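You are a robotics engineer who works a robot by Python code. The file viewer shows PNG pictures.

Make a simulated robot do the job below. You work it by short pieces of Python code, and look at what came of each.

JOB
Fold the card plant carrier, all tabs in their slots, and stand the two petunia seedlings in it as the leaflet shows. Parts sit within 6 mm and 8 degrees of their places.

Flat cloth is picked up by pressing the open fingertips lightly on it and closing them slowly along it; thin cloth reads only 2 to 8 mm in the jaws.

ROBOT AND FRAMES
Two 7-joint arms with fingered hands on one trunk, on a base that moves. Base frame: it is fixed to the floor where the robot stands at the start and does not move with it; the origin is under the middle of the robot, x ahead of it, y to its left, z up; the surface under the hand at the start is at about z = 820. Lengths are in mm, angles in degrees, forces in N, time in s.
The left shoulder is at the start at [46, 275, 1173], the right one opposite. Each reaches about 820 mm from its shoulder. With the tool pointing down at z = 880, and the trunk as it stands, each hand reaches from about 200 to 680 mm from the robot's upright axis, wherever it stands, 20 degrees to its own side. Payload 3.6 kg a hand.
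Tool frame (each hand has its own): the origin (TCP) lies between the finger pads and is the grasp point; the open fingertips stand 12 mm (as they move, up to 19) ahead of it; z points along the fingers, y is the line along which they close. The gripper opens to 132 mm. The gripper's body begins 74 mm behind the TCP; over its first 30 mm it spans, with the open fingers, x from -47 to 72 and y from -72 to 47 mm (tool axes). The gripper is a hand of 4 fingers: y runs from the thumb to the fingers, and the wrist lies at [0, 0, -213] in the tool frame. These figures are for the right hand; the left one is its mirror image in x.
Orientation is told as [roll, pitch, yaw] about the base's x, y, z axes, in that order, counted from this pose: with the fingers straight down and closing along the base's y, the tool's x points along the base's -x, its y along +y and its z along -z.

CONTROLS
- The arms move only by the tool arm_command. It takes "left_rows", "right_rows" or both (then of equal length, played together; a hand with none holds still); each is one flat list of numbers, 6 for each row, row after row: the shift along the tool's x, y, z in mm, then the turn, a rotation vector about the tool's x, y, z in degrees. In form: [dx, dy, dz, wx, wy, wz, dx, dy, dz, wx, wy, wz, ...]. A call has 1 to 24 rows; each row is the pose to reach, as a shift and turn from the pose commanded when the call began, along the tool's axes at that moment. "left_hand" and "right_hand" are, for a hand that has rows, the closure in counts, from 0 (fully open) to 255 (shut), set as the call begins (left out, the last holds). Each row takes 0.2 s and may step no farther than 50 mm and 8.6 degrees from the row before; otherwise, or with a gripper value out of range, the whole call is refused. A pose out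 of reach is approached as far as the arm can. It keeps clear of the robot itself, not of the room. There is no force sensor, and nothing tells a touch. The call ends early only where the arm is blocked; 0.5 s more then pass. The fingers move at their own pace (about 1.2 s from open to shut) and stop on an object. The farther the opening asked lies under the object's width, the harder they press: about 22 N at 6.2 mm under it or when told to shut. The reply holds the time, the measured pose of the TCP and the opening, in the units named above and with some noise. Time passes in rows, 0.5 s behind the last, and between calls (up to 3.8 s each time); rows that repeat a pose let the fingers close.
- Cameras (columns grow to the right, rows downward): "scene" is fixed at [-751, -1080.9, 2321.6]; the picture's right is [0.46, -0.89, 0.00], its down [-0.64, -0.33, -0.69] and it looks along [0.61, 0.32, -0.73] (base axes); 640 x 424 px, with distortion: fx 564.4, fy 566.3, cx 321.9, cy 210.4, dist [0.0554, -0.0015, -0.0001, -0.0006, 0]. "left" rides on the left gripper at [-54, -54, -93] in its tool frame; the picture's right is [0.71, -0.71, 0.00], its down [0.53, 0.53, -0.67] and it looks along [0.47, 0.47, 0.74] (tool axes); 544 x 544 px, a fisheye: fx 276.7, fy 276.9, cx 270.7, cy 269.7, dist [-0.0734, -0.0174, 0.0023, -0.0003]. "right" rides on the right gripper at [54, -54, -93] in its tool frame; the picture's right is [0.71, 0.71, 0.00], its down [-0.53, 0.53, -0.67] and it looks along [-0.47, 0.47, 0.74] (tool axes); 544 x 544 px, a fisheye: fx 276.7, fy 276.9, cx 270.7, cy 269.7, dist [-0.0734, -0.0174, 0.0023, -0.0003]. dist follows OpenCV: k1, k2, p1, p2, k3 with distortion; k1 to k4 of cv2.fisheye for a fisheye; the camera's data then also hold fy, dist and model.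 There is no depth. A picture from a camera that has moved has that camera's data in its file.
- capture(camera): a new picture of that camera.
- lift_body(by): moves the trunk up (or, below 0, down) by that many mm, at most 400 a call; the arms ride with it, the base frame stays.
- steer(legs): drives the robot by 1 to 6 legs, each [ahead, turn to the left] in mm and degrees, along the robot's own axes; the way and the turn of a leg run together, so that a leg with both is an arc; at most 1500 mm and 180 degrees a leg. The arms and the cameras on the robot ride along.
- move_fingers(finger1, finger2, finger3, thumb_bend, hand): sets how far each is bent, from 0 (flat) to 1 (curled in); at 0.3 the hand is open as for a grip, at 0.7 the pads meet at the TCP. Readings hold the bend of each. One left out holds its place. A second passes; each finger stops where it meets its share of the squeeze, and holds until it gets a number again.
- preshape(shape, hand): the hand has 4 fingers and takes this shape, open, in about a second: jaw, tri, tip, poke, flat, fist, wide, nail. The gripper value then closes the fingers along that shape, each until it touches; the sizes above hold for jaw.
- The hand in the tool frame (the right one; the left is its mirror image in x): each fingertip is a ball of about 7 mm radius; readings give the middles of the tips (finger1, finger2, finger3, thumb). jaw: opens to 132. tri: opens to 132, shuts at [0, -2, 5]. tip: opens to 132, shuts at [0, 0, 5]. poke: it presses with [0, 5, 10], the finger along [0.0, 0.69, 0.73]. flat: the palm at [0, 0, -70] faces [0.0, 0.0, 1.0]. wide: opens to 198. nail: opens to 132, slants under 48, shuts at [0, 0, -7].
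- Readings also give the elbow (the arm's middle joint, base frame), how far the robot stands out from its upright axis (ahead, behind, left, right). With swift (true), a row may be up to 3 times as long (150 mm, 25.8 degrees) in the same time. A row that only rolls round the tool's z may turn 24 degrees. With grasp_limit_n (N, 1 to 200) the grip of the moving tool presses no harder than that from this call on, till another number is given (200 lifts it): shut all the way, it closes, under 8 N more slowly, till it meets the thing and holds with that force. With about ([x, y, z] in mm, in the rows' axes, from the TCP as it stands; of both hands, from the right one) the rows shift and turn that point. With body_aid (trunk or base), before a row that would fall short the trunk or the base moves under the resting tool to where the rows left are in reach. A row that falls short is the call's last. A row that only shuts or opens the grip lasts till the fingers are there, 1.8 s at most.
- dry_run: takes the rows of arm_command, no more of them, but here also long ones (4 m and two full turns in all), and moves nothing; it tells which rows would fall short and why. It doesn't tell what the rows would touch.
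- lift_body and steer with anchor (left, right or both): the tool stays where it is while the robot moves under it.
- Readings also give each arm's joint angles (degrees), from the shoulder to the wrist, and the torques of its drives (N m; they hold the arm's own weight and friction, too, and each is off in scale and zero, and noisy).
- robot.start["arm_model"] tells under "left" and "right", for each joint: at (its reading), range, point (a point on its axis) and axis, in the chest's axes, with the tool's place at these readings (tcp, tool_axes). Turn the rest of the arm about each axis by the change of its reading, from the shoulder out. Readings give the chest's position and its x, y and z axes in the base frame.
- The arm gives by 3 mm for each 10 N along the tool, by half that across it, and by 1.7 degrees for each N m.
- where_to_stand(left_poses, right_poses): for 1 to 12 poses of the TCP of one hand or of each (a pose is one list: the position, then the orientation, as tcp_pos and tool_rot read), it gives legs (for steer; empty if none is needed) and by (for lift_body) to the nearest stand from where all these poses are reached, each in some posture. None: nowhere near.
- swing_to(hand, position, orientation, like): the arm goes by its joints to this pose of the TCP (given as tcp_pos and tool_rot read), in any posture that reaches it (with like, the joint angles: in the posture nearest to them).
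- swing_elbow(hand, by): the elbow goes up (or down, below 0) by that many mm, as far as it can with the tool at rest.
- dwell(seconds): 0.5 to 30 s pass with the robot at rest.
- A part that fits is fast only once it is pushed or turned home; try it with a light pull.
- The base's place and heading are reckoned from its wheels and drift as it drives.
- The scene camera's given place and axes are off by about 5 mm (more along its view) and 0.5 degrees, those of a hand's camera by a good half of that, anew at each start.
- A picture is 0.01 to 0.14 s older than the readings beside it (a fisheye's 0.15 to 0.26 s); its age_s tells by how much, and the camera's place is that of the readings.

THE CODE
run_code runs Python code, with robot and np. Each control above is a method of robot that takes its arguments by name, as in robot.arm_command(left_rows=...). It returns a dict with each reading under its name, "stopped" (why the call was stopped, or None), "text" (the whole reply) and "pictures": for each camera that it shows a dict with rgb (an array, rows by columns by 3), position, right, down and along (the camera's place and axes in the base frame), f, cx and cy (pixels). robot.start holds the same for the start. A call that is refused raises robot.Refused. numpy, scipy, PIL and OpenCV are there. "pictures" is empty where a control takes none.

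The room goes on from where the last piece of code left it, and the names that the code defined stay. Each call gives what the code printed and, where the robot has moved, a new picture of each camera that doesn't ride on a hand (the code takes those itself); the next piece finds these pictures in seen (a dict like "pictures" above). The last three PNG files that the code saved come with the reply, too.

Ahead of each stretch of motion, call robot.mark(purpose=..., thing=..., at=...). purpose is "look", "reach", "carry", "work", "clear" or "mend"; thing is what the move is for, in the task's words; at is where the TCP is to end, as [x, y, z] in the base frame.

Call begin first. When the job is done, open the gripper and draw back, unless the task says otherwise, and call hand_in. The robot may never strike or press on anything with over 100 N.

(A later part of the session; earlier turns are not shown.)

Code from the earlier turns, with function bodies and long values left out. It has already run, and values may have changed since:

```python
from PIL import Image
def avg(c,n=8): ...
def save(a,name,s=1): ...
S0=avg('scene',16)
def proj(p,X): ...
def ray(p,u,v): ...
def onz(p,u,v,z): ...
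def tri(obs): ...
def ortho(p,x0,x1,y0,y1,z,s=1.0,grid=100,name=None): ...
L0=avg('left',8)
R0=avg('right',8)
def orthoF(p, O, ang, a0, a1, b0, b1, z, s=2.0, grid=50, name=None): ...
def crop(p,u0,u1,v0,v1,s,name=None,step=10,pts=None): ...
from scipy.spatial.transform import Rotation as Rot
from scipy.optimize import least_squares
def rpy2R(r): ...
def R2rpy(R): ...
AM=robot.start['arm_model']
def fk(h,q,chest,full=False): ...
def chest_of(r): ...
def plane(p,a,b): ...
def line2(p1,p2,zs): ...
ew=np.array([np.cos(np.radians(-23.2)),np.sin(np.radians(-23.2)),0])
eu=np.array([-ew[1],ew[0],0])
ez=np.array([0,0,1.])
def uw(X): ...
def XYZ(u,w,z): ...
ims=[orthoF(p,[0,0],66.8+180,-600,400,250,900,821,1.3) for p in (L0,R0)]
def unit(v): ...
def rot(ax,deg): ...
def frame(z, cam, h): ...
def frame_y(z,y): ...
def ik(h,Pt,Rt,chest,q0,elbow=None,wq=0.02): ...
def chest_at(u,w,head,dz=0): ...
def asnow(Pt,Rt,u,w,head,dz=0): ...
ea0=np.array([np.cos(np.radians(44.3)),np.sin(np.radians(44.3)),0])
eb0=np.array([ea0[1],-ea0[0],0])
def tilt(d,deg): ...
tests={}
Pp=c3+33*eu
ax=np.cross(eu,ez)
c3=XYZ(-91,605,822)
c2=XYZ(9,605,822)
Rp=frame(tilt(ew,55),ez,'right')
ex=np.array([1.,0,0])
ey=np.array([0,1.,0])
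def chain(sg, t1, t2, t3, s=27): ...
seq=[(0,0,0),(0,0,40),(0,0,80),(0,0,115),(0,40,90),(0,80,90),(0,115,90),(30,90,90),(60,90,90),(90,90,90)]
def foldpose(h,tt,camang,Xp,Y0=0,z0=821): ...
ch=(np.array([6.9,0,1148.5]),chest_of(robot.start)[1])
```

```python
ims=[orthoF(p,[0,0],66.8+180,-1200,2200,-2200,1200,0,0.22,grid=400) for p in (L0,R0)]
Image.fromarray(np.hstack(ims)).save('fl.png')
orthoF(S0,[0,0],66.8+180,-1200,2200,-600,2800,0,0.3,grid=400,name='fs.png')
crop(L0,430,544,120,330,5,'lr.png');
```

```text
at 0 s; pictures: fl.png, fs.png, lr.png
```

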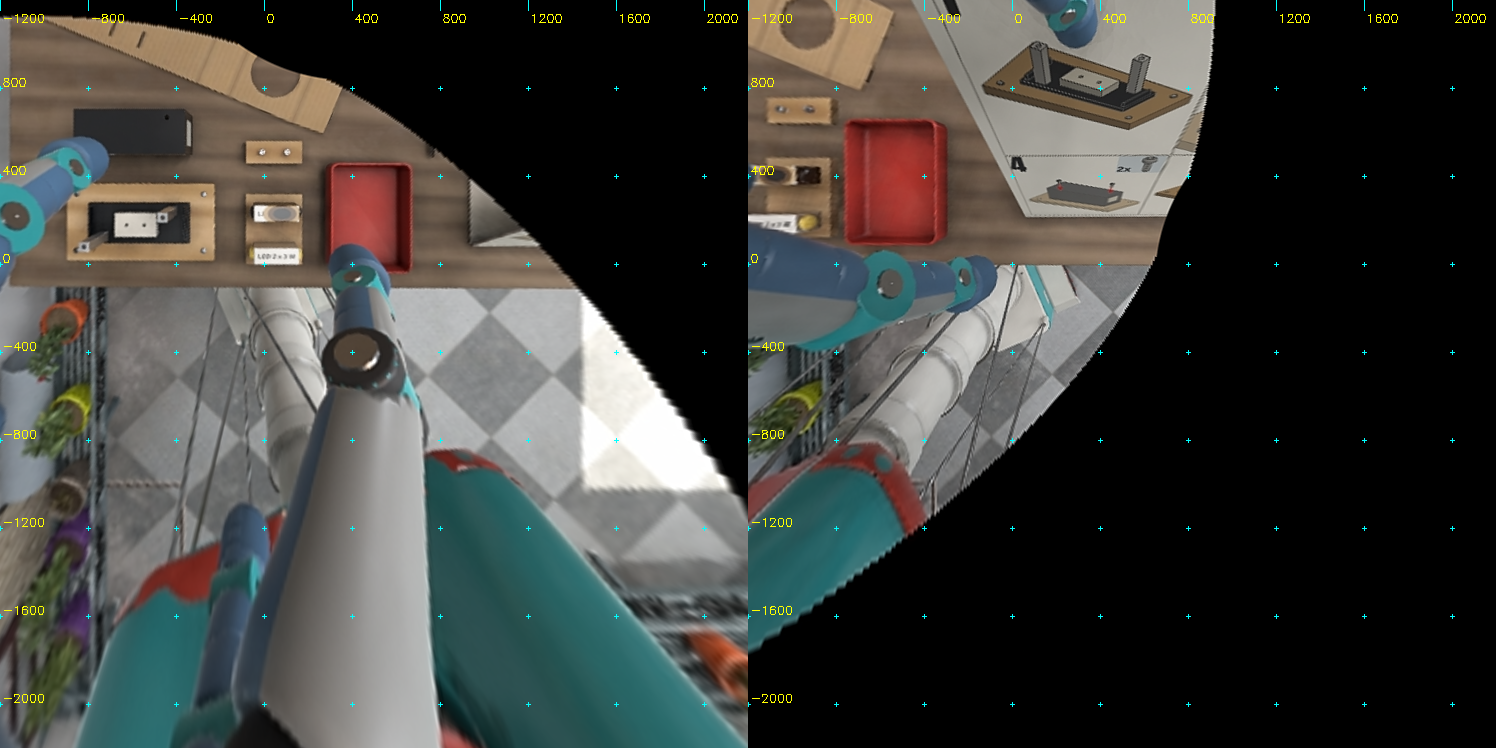

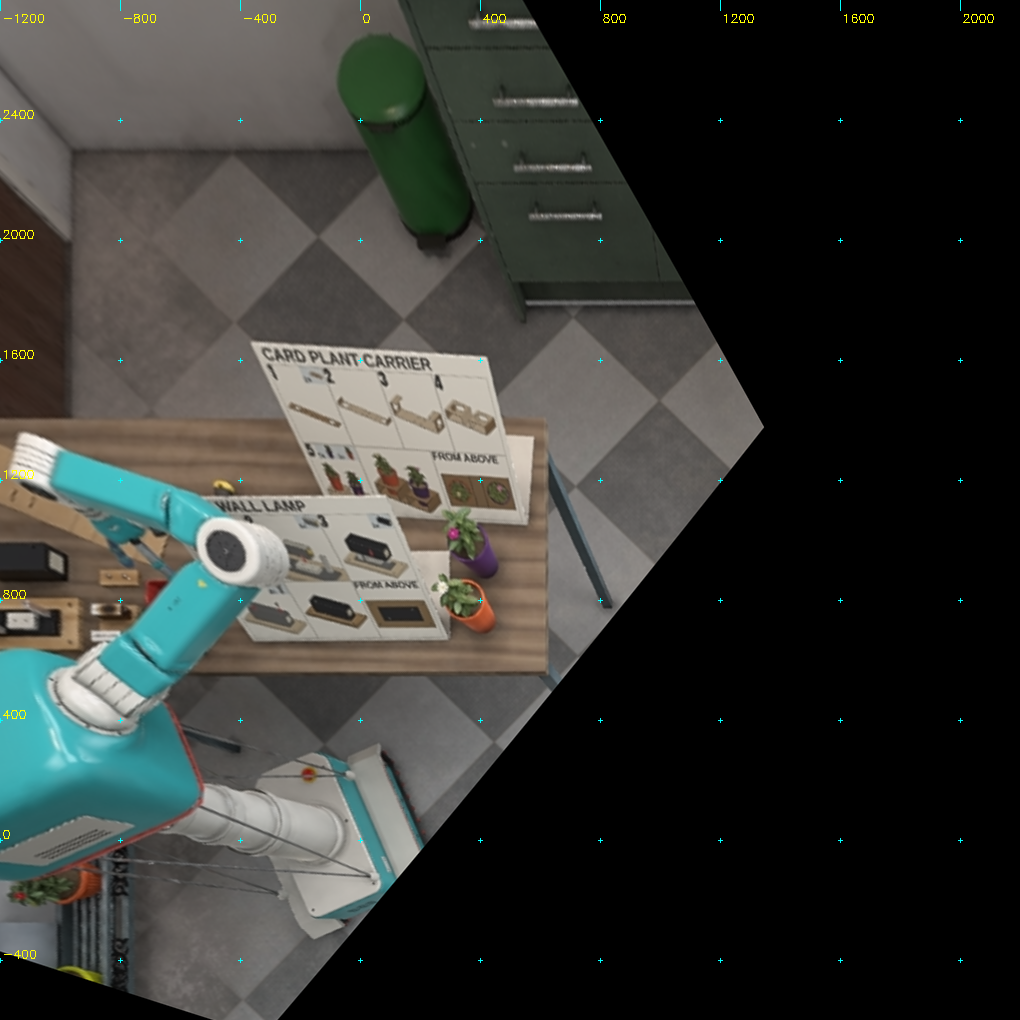

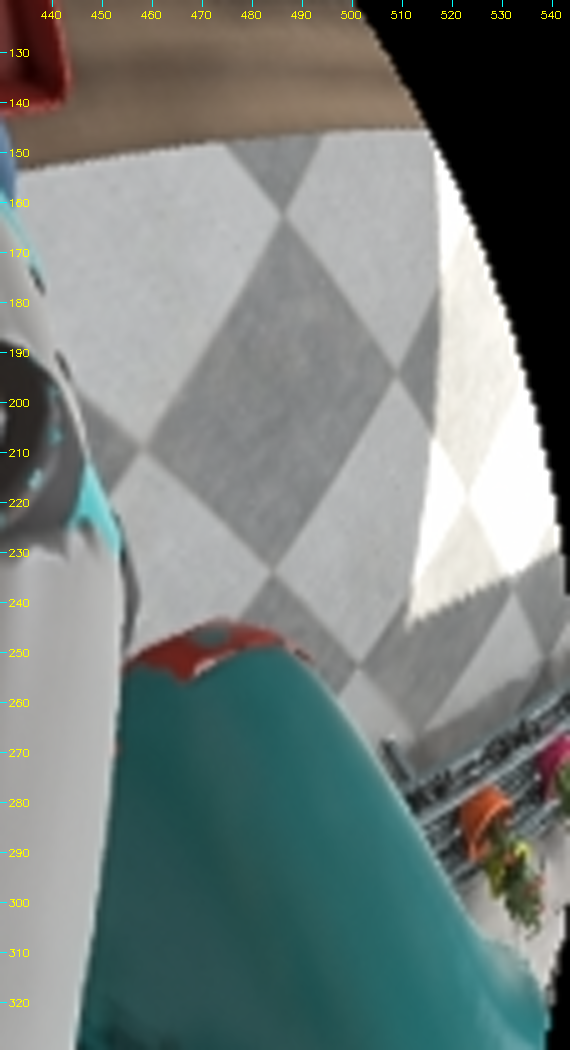

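```python
QT={}
for h,q in [('right',np.array([10,30,-30,110,-60,-45,60.])),('left',np.array([10,30,-30,110,-60,-45,60.])),('left',np.array([10,30,-30,110,120,45,-60.])),('left',np.array([10,30,-30,110,60,45,-60.]))]:
    sg=1 if h=='left' else -1
    Pt=np.array([470,sg*300,980.]);Rt=frame(ex,ez,h)
    qq,e,pts=ik(h,Pt,Rt,ch,q,np.array([0,sg*430,900]),0.002)
    print(h,'travel',qq.round(0),round(e,1),pts[3],R2rpy(Rt))
    q0=qq
    for tt in seq:
        qq,e,pts=ik(h,*foldpose(h,tt,180,514),ch,qq,np.array([60,sg*480,950]),0.01)
        if tt in (seq[0],seq[4],seq[-1]): print('    ',tt,qq.round(0),round(e,1),pts[3])
```

```text
right travel [ -6.  22.  -9. 134. -17. -38. 169.] 0.0 [  12.4 -393.4  856.8] [-90.  45.  90.]
     (0, 0, 0) [  9.  42. -43. 101. -68. -44. 154.] 0.0 [  87.1 -474.2  908.6]
     (0, 40, 90) [ 15.  39. -45. 116. -50. -55.  -0.] 0.0 [ 122.  -459.8  908.1]
     (90, 90, 90) [  28.    8.  -63.   85.  -64.  -68. -134.] 0.0 [ 181.4 -284.9  874.1]
left travel [ -6.  22.  -9. 134. -17. -38. 169.] 0.0 [ 12.5 393.6 856.9] [-90. -45.  90.]
     (0, 0, 0) [  9.  42. -43. 101. -68. -44. 154.] 0.0 [ 87.2 474.2 908.6]
     (0, 40, 90) [ 15.  39. -45. 116. -50. -55.  -0.] 0.0 [122.1 459.7 908.1]
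     (90, 90, 90) [  28.    8.  -63.   85.  -64.  -68. -134.] 0.0 [181.4 284.9 874.2]
left travel [ -4.  30. -14. 134. 155.  41.   3.] 0.0 [ 23.3 435.2 875.9] [-90. -45.  90.]
     (0, 0, 0) [  9.  42. -44. 101. 112.  45. -26.] 0.0 [ 89.6 476.1 910.7]
     (0, 40, 90) [  27.   48.  -60.  117.  132.   67. -169.] 0.0 [169.3 485.4 954.4]
     (90, 90, 90) [  32.    9.  -67.   85.  -60.  -72. -132.] 0.0 [198.3 290.7 883.8]
left travel [ -4.  31. -14. 134. 155.  41.   3.] 0.0 [ 23.4 435.5 876.1] [-90. -45.  90.]
     (0, 0, 0) [  9.  42. -44. 101. 112.  45. -26.] 0.0 [ 89.6 476.1 910.7]
     (0, 40, 90) [  27.   48.  -60.  117.  132.   67. -169.] 0.0 [169.3 485.4 954.4]
     (90, 90, 90) [  32.    9.  -67.   85.  -60.  -72. -132.] 0.0 [198.3 290.7 883.8]
at 0 s; pictures: none, as the robot has not moved
```

```python
qs=np.array([9,42,-44,101,-68,-44,154.])
h='right';sg=-1
for Pt,pitch,yaw,camd in [([470,-300,980],30,0,ey),([450,-300,980],50,0,ey),([450,-300,1000],45,-15,ey),([450,-300,1000],45,15,ey),([450,-300,1000],45,0,ey+0.7*ez),([450,-280,1000],30,0,ey+0.7*ez),([450,-280,1000],45,0,ez)]:
    qq=qs.copy();P0,Rs=foldpose(h,(0,0,0),180,514)
    z=rot(ez,yaw)@rot(ey,pitch)@ex;Rt=frame(z,camd,h)
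    rv=Rot.from_matrix(Rt@Rs.T).as_rotvec();mx=0
    for t in np.linspace(0.1,1,10):
        qq,e,pts=ik(h,P0+t*(np.array(Pt)-P0),Rot.from_rotvec(rv*t).as_matrix()@Rs,ch,qq,np.array([60,sg*480,950]),0.01);mx=max(mx,e)
    print(Pt,pitch,yaw,camd,qq.round(0),round(mx,1),pts[3])
```

```text
[470, -300, 980] 30 0 [0. 1. 0.] [ 15.  43. -13. 140.  14. -84.  88.] 0.0 [ 126.6 -486.7  932.3]
[450, -300, 980] 50 0 [0. 1. 0.] [  27.   43.   -9.  136.   35. -106.   87.] 0.0 [ 182.1 -478.2  956.2]
[450, -300, 1000] 45 -15 [0. 1. 0.] [  36.   50.  -23.  139.   30. -112.  101.] 0.0 [ 213.9 -493.6 1003.7]
[450, -300, 1000] 45 15 [0. 1. 0.] [ 22.  45.  -0. 137.  46. -96.  83.] 0.0 [ 156.8 -494.9  956.3]
[450, -300, 1000] 45 0 [0.  1.  0.7] [  26.   43.   -8.  139.   33. -105.  114.] 0.0 [ 180.9 -480.1  957.2]
[450, -280, 1000] 30 0 [0.  1.  0.7] [ 17.  12.  -1. 141.   4. -96.  89.] 17.5 [ 140.6 -340.6  862. ]
[450, -280, 1000] 45 0 [0. 0. 1.] [  27.   31.   -6.  139.   24. -112.  169.] 1.9 [ 192.7 -426.6  922.2]
at 0 s; pictures: none, as the robot has not moved
```

```python
def show(r,keys=('tcp_pos','tool_rot','finger_gap','joint angles','elbow')):
    print('t',r.get('clock'),'stopped',r['stopped'],'base',r.get('robot x, y, heading'),'out',r.get('stands out'))
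    for h in ('left','right'): print(' ',h,*[r.get(h+'_'+k) for k in keys])
def basepose(r):
    x,y,a=r['robot x, y, heading'];return np.array([x,y,0]),rot(ez,a)
QT={}
for h in ('left','right'):
    sg=1 if h=='left' else -1
    Pt=np.array([560,sg*250,1100.]);Rt=frame(rot(ey,35)@ex,-sg*ey+1.0*ez,h)
    qq,e,pts=ik(h,Pt,Rt,ch,np.array([40,20,-10,120,20,-90,120.]),np.array([250,sg*360,960]),0.002)
    QT[h]=(Pt,Rt,qq);print(h,qq.round(0),e,pts[3])
print('counter',[uw(onz(S0,581,124,z)) for z in (850,900,950)])
robot.mark(purpose='reach',thing='card plant carrier',at=list(XYZ(450,900,950)))
r=robot.steer(legs=[[-350,-60]]);show(r)
print(robot.capture(camera='left').keys())
```

```text
left [  47.   21.   -4.  120.   13. -108.  107.] 0.0045761839841984625 [284.2 354.9 972.2]
right [  47.   21.   -4.  120.   13. -108.  107.] 0.004556908891094693 [ 284.1 -354.9  972. ]
counter [array([-512.5, 1761.8,  850. ]), array([-538.9, 1693. ,  900. ]), array([-565.3, 1624.1,  950. ])]
t 3.7 stopped None base [-272.7, 178.0, -58.9] out [498.0, 261.0, 344.0, 652.0]
  left [-91.2, -196.8, 1118.5] [0.1, 0.1, -59.2] 131.8 [107.9, 19.8, -63.9, 74.9, -76.2, 102.6, -9.5] [100.7, 9.2, 1264.1]
  right [-441.1, -269.6, 1056.7] [0.0, -0.1, -59.2] 131.9 [41.7, 98.9, -18.4, 131.2, 111.6, -97.6, -39.5] [-719.1, -199.2, 1222.0]
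dict_keys(['stopped', 'text', 'taken', 'pictures'])
at 4 s; pictures: scene
```

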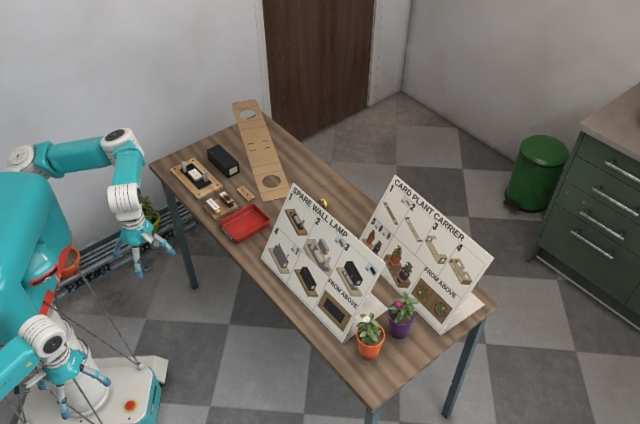

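```python
S1=avg('scene',12)
b,Rb=basepose(r)
for h in ('right','left'):
    Pt,Rt,qq=QT[h]
    try:
        r=robot.swing_to(hand=h,position=[float(v) for v in b+Rb@Pt],orientation=[float(v) for v in R2rpy(Rb@Rt)],like=[float(v) for v in qq]);show(r)
    except robot.Refused as e: print(h,'refused',e)
Lp=avg('left',2);Rp_=avg('right',2)
save(np.hstack([Lp['rgb'],Rp_['rgb']]),'h.png',1.5)
```

```text
t 8.6 stopped None base [-272.7, 178.0, -58.9] out [619.0, 256.0, 344.0, 568.0]
  left [-91.4, -196.3, 1118.3] [0.1, 0.2, -59.1] 131.8 [107.9, 19.8, -64.1, 74.9, -76.2, 102.5, -9.4] [100.7, 9.2, 1264.1]
  right [-196.8, -429.6, 1101.0] [8.1, 54.4, 131.1] 131.9 [63.3, 60.3, -39.6, 119.7, 42.3, -85.7, 146.6] [-559.7, -304.5, 1126.2]
t 14.0 stopped None base [-272.7, 178.0, -58.9] out [619.0, 255.0, 567.0, 569.0]
  left [230.4, -172.0, 1099.7] [8.2, -54.5, -69.1] 131.8 [63.7, 60.1, -40.5, 120.2, 41.8, -86.1, 147.7] [293.7, 206.7, 1130.3]
  right [-198.7, -430.9, 1100.6] [8.1, 54.4, 131.1] 131.9 [63.3, 60.7, -40.2, 119.8, 42.4, -85.2, 146.9] [-558.3, -303.0, 1127.3]
at 14 s; pictures: scene, h.png
```

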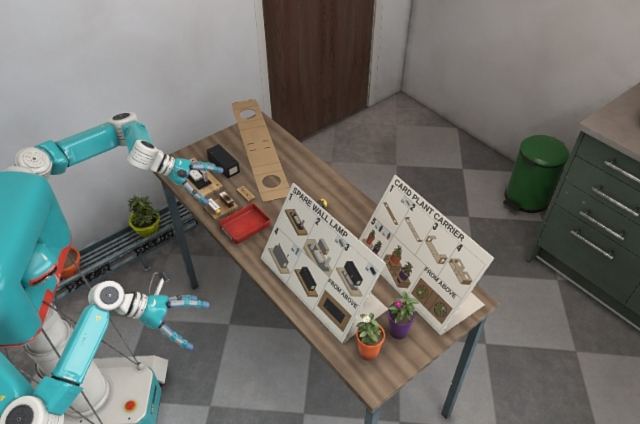

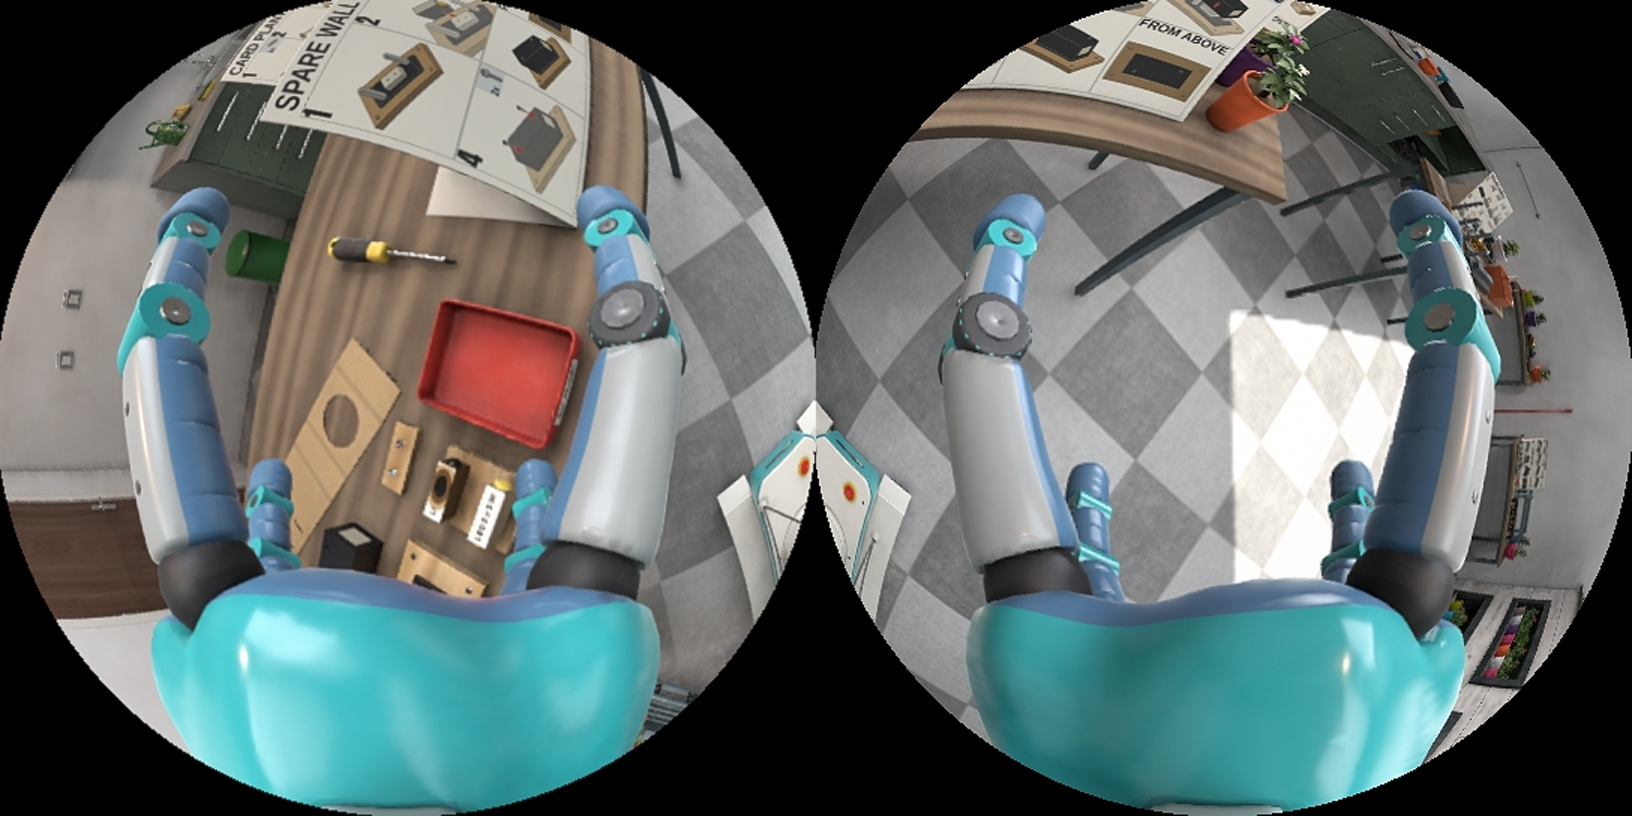

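```python
Rp_=avg('right',6);Lp=avg('left',6)
orthoF(Rp_,[0,0],66.8+180,-200,3000,-1400,2200,0,0.3,grid=200,name='fl.png')
crop(Rp_,280,500,10,230,5,'rz.png')
for n,q in [('our leg',(174,195)),('leg a',(311,142)),('leg b',(315,197)),('leg c',(381,215))]: print(n,uw(onz(Rp_,*q,0)))
print('our corner',uw(onz(Rp_,313,133,820)))
print('can',*tri([(Lp,110,90),(S1,639,97)]))
crop(Lp,80,200,20,150,8,'lz.png');
```

```text
our leg [-794.5  323.5    0. ]
leg a [-1743.6   875.      0. ]
leg b [-1753.2   454.9     0. ]
leg c [-2704.6   472.4     0. ]
our corner [-827.7  291.   820. ]
can [ 1468.  -1322.    998.6] [array([-0.2,  0.1]), array([-0. ,  0.3])]
at 14 s; pictures: fl.png, rz.png, lz.png
```

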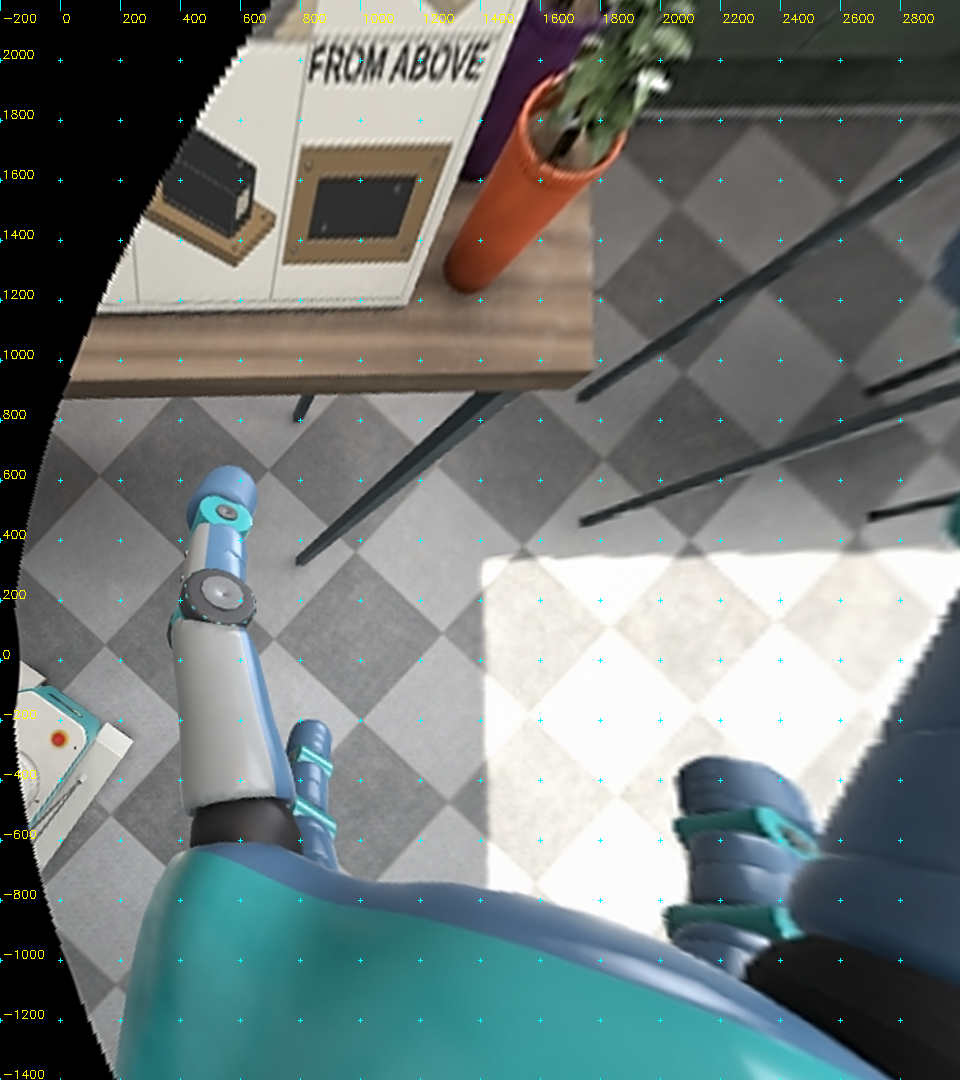

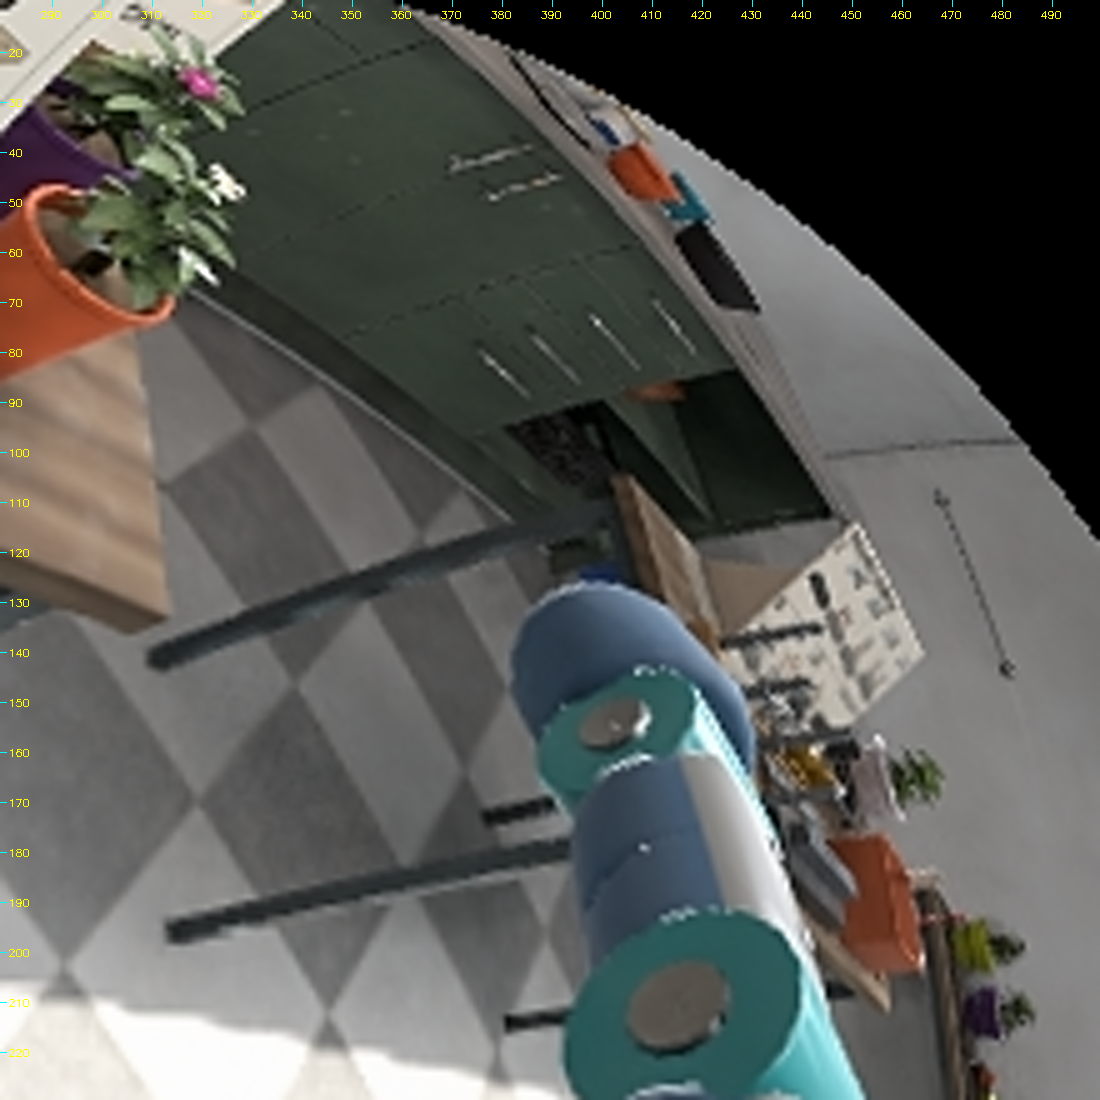

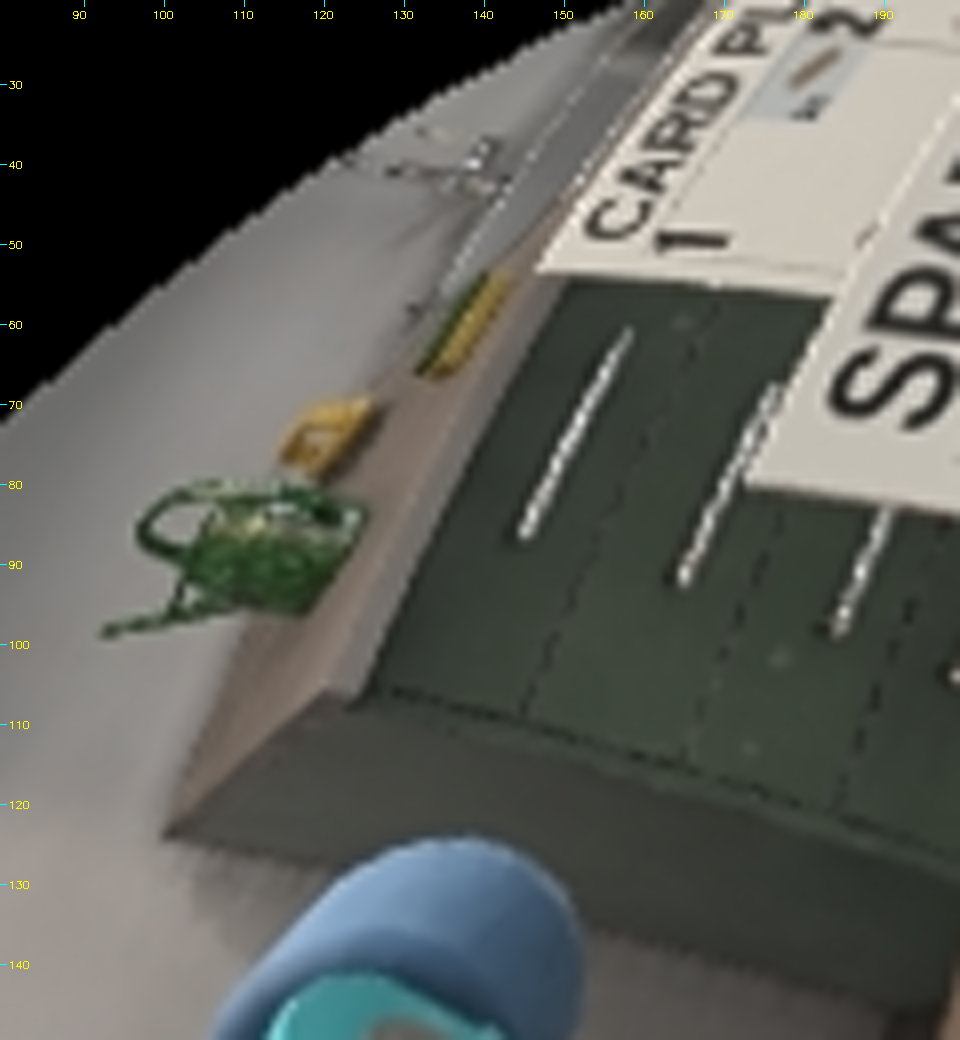

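```python
a=orthoF(Lp,[0,0],66.8+180,-600,1000,200,900,821,0.8,grid=100)
b_=orthoF(Rp_,[0,0],66.8+180,-600,1000,200,900,821,0.8,grid=100)
Image.fromarray(np.vstack([a,b_])).save('t.png')
r=robot.lift_body(by=150);show(r)
```

```text
t 16.4 stopped None base [-272.7, 178.0, -58.8] out [619.0, 260.0, 489.0, 494.0]
  left [231.1, -172.4, 1249.3] [8.2, -54.5, -69.1] 131.8 [49.2, 34.8, -14.7, 117.9, 24.8, -101.9, 122.3] [228.4, 153.6, 1164.2]
  right [-198.2, -431.6, 1249.4] [8.2, 54.7, 131.2] 131.9 [48.8, 35.7, -14.5, 117.9, 25.5, -100.9, 122.2] [-490.1, -271.8, 1161.3]
at 16 s; pictures: scene, t.png
```

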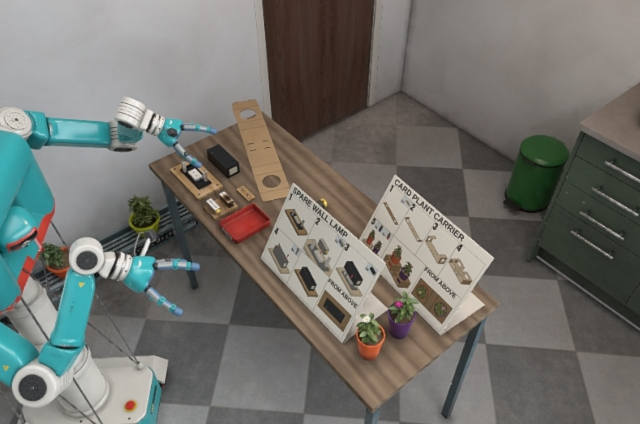

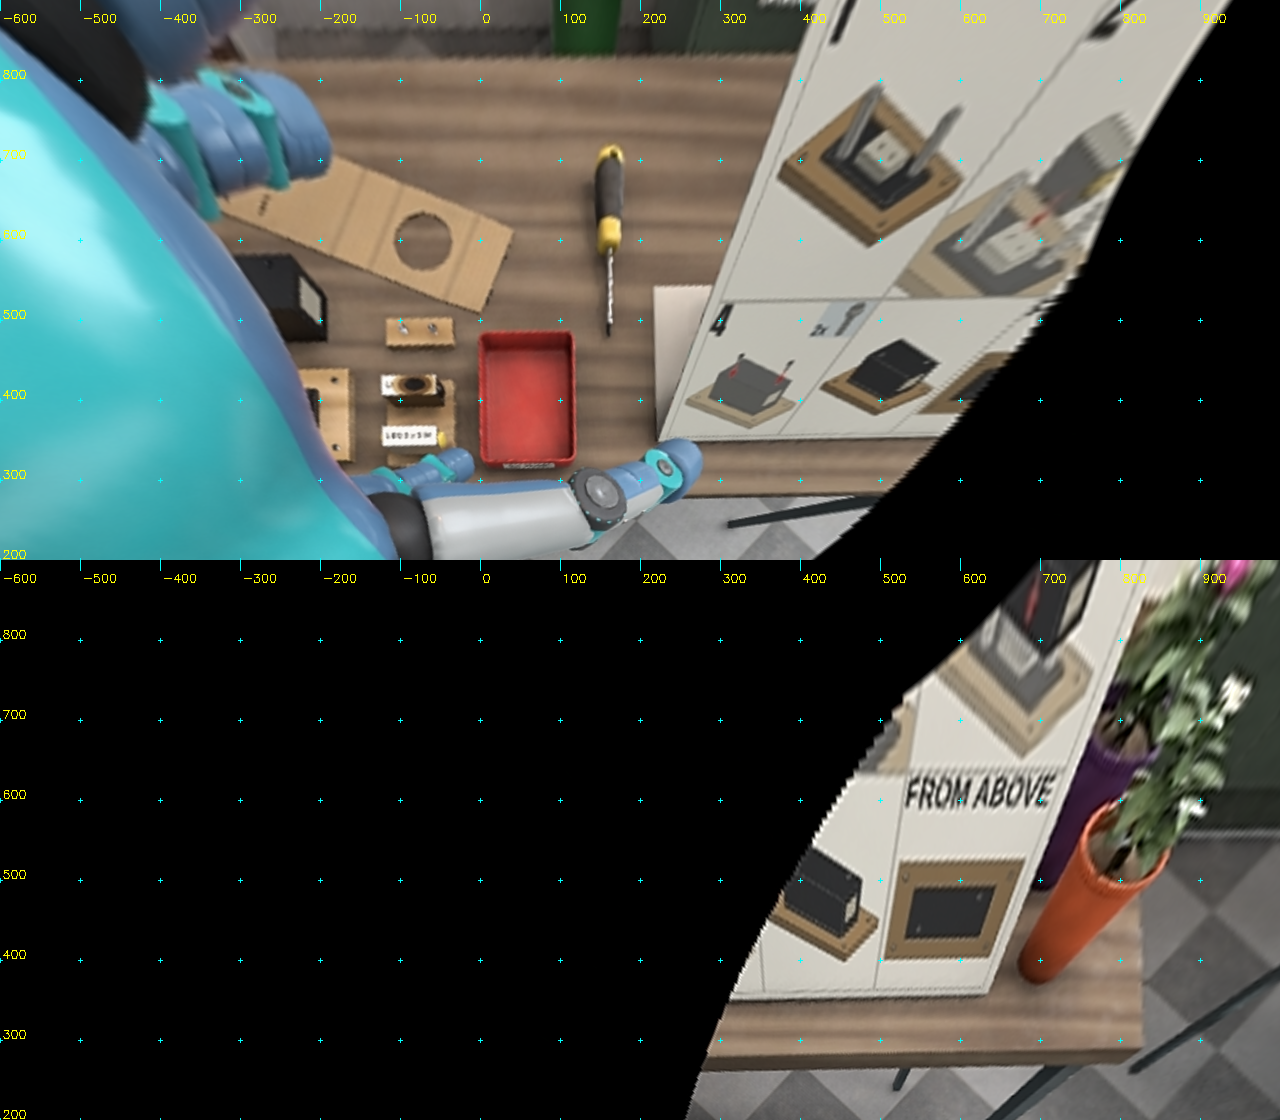

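```python
r=robot.steer(legs=[[300,-54.4],[590,0],[763,90]]);show(r)
x,y,a=r['robot x, y, heading'];print(uw(np.array([x,y,0])),a+23.2)
Rp_=avg('right',3);Lp=avg('left',3)
save(np.hstack([Lp['rgb'],Rp_['rgb']]),'h.png',1.5)
a=orthoF(Lp,[0,0],66.8+180,400,2200,600,2000,821,0.42,grid=100)
b_=orthoF(Rp_,[0,0],66.8+180,400,2200,600,2000,821,0.42,grid=100)
Image.fromarray(np.hstack([a,b_])).save('t.png')
```

```text
t 26.9 stopped None base [-244.8, -1355.1, -24.4] out [618.0, 261.0, 490.0, 492.0]
  left [370.6, -1362.1, 1251.2] [8.3, -54.5, -34.4] 131.8 [49.1, 34.9, -14.5, 118.1, 24.9, -102.0, 122.2] [184.2, -1091.5, 1163.1]
  right [165.3, -1817.3, 1250.2] [8.1, 54.6, 165.9] 131.9 [49.1, 35.5, -14.7, 117.8, 25.5, -101.3, 122.4] [-164.3, -1851.6, 1164.7]
[-1342.    308.8     0. ] -1.1999999999999993
at 27 s; pictures: scene, h.png, t.png
```

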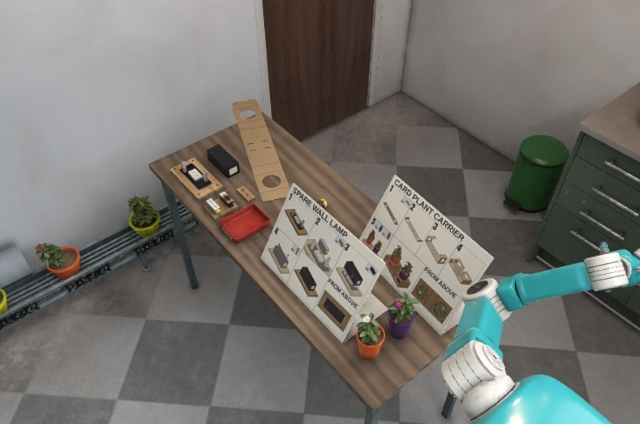

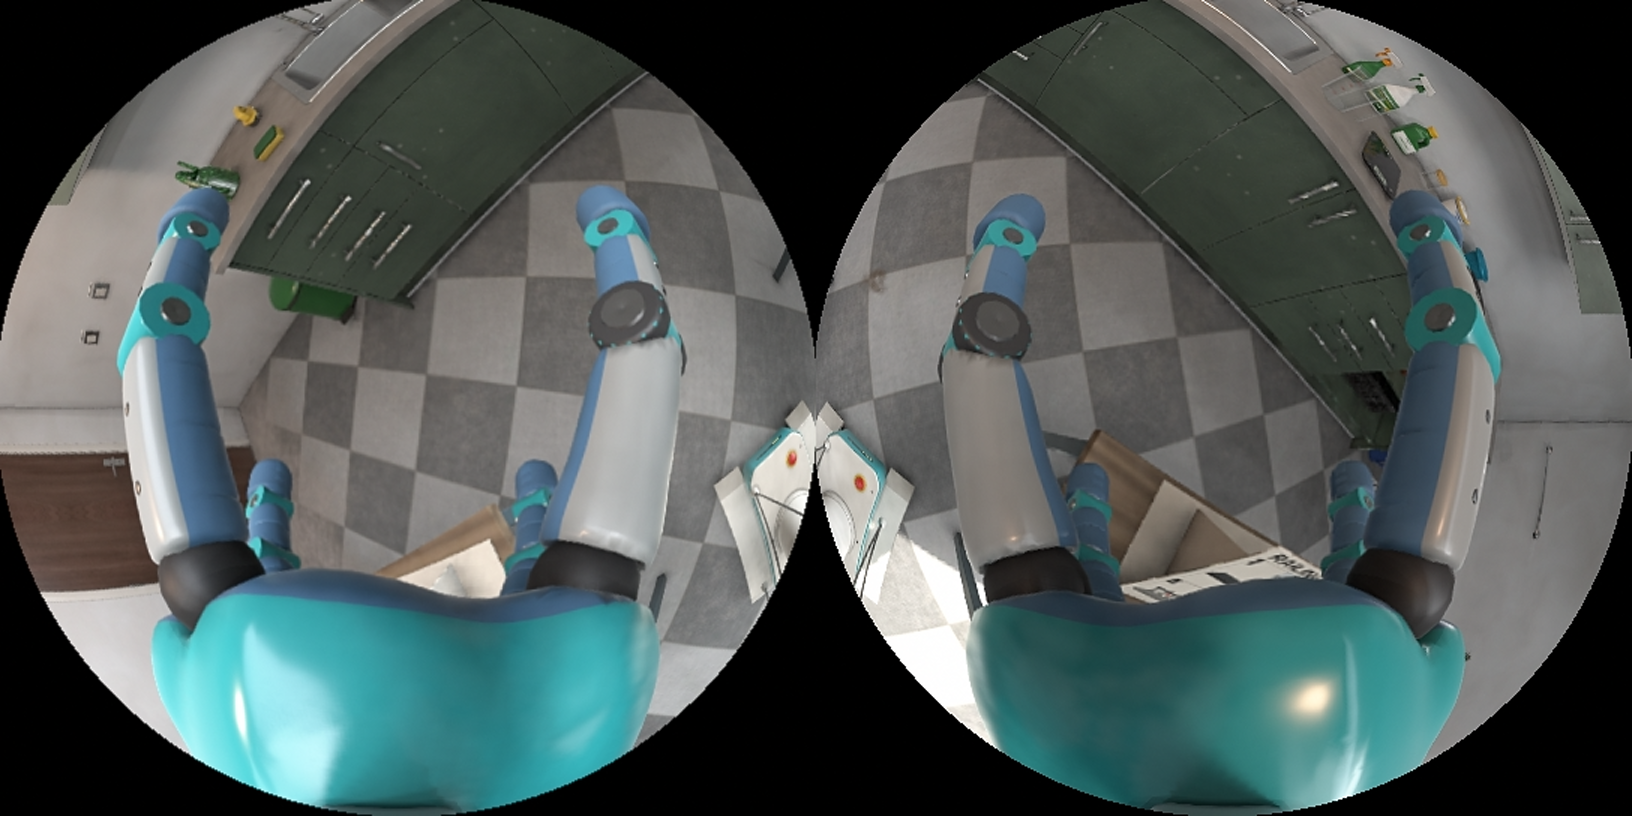

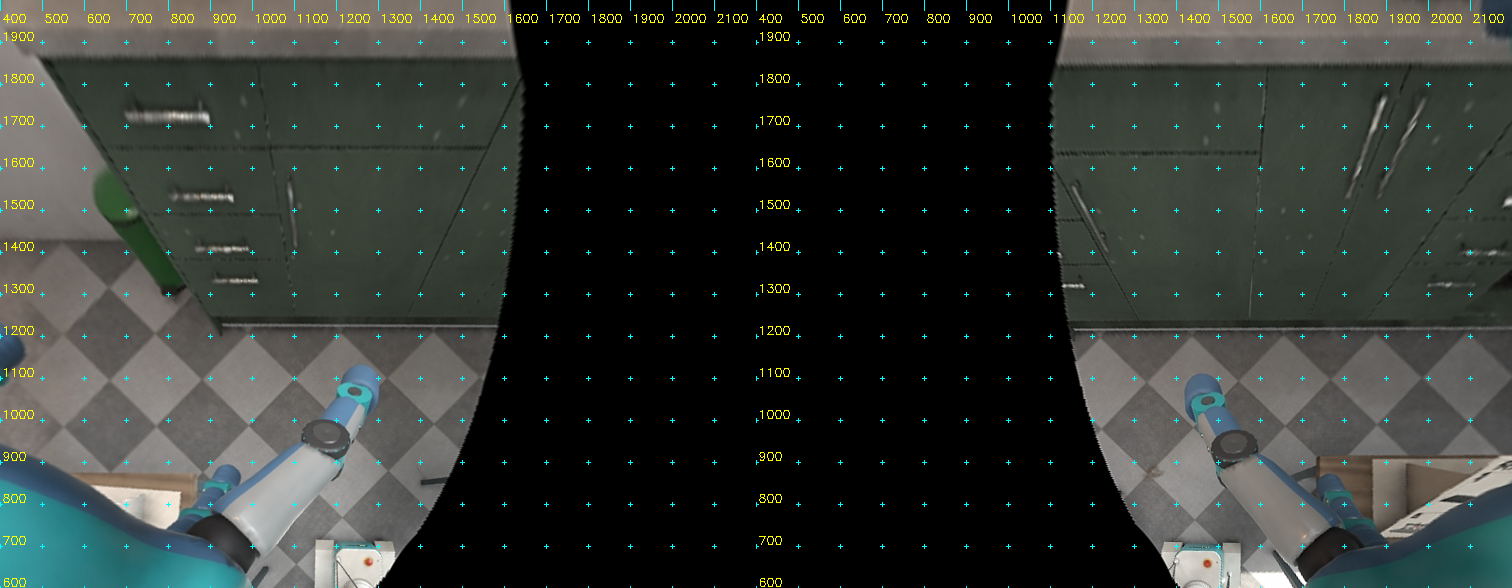

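```python
r=robot.steer(legs=[[530,8],[726,83.2]]);show(r)
x,y,a=r['robot x, y, heading'];print(uw(np.array([x,y,0])),a+23.2)
Rp_=avg('right',3);Lp=avg('left',3)
save(np.hstack([Lp['rgb'],Rp_['rgb']]),'h.png',1.5)
a=orthoF(Lp,[0,0],66.8+180,-700,1000,200,1400,821,0.8,grid=100,name='t.png')
```

```text
t 34.2 stopped None base [905.2, -1279.7, 64.7] out [618.0, 254.0, 490.0, 491.0]
  left [922.7, -665.8, 1251.1] [8.2, -54.5, 54.7] 131.8 [49.1, 35.0, -14.4, 118.0, 25.0, -102.0, 122.1] [652.3, -849.2, 1161.6]
  right [1375.2, -879.3, 1251.7] [8.2, 54.7, -105.1] 131.9 [49.3, 35.3, -14.8, 117.8, 25.3, -101.4, 122.5] [1406.6, -1207.4, 1162.6]
[-819.6 1336.1    0. ] 87.9
at 34 s; pictures: scene, h.png, t.png
```

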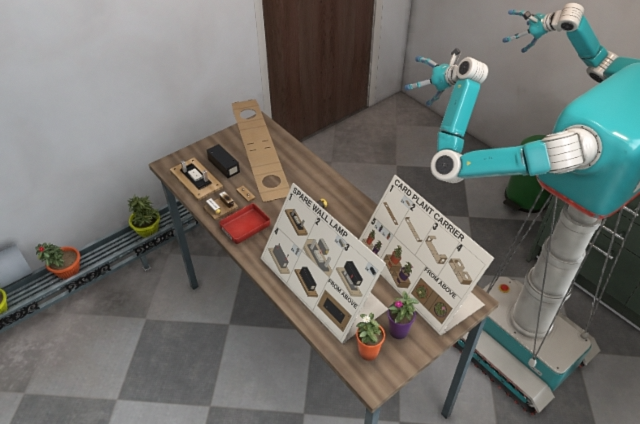

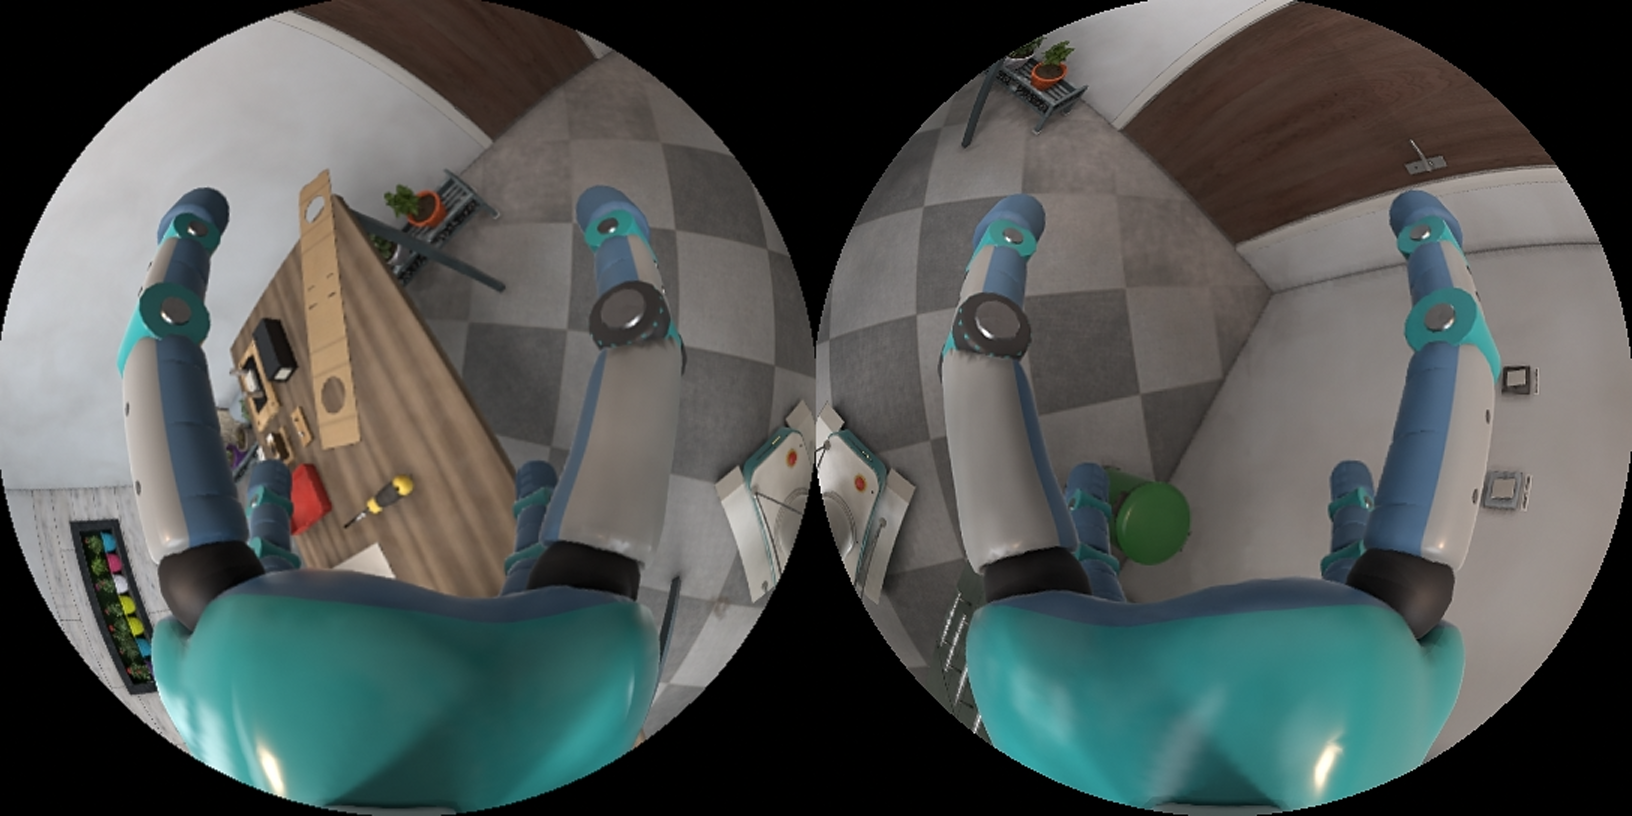

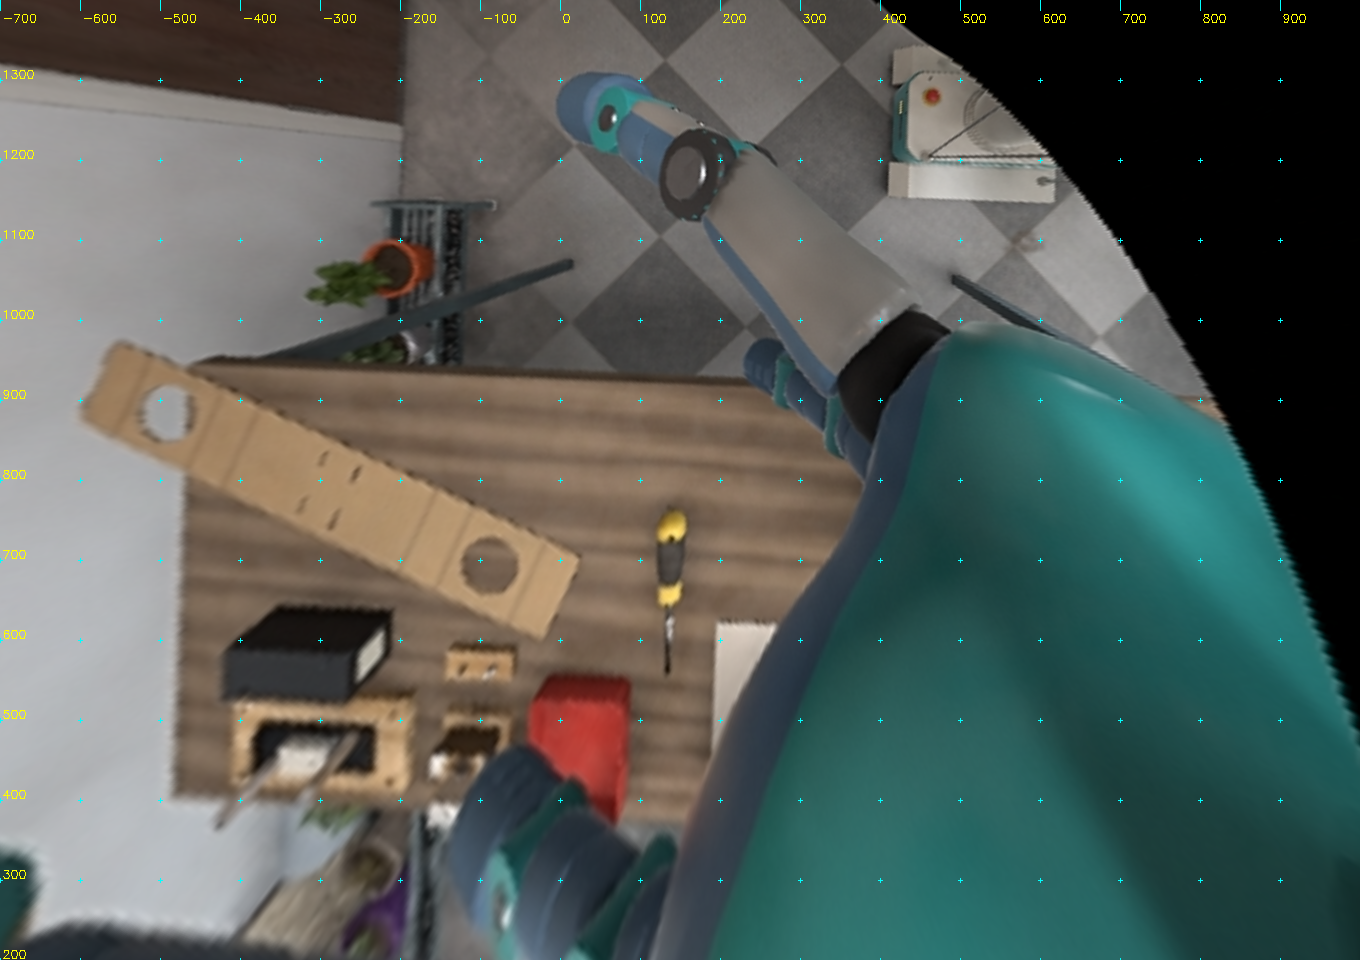

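```python
r=robot.steer(legs=[[950,-12],[0,102.5]]);show(r)
x,y,a=r['robot x, y, heading'];print(uw(np.array([x,y,0])),a+23.2)
Rp_=avg('right',6);Lp=avg('left',6)
save(np.hstack([Lp['rgb'],Rp_['rgb']]),'h.png',1.5)
ims=[orthoF(p,[x,y],a-90,-500,600,400,900,821,1.3,grid=50) for p in (Lp,Rp_)]
Image.fromarray(np.vstack(ims)).save('t.png')
```

```text
t 44.2 stopped None base [1440.5, -390.0, 154.4] out [617.0, 259.0, 494.0, 487.0]
  left [822.9, -377.9, 1251.3] [8.2, -54.4, 144.8] 131.8 [48.8, 35.3, -14.0, 118.1, 25.1, -102.0, 121.9] [1004.6, -645.6, 1164.2]
  right [1035.8, 73.6, 1252.0] [8.3, 54.7, -15.0] 131.9 [49.4, 34.9, -15.1, 117.7, 25.1, -101.4, 122.6] [1366.0, 108.0, 1163.9]
[ 209.  1477.7    0. ] 177.6
at 44 s; pictures: scene, h.png, t.png
```

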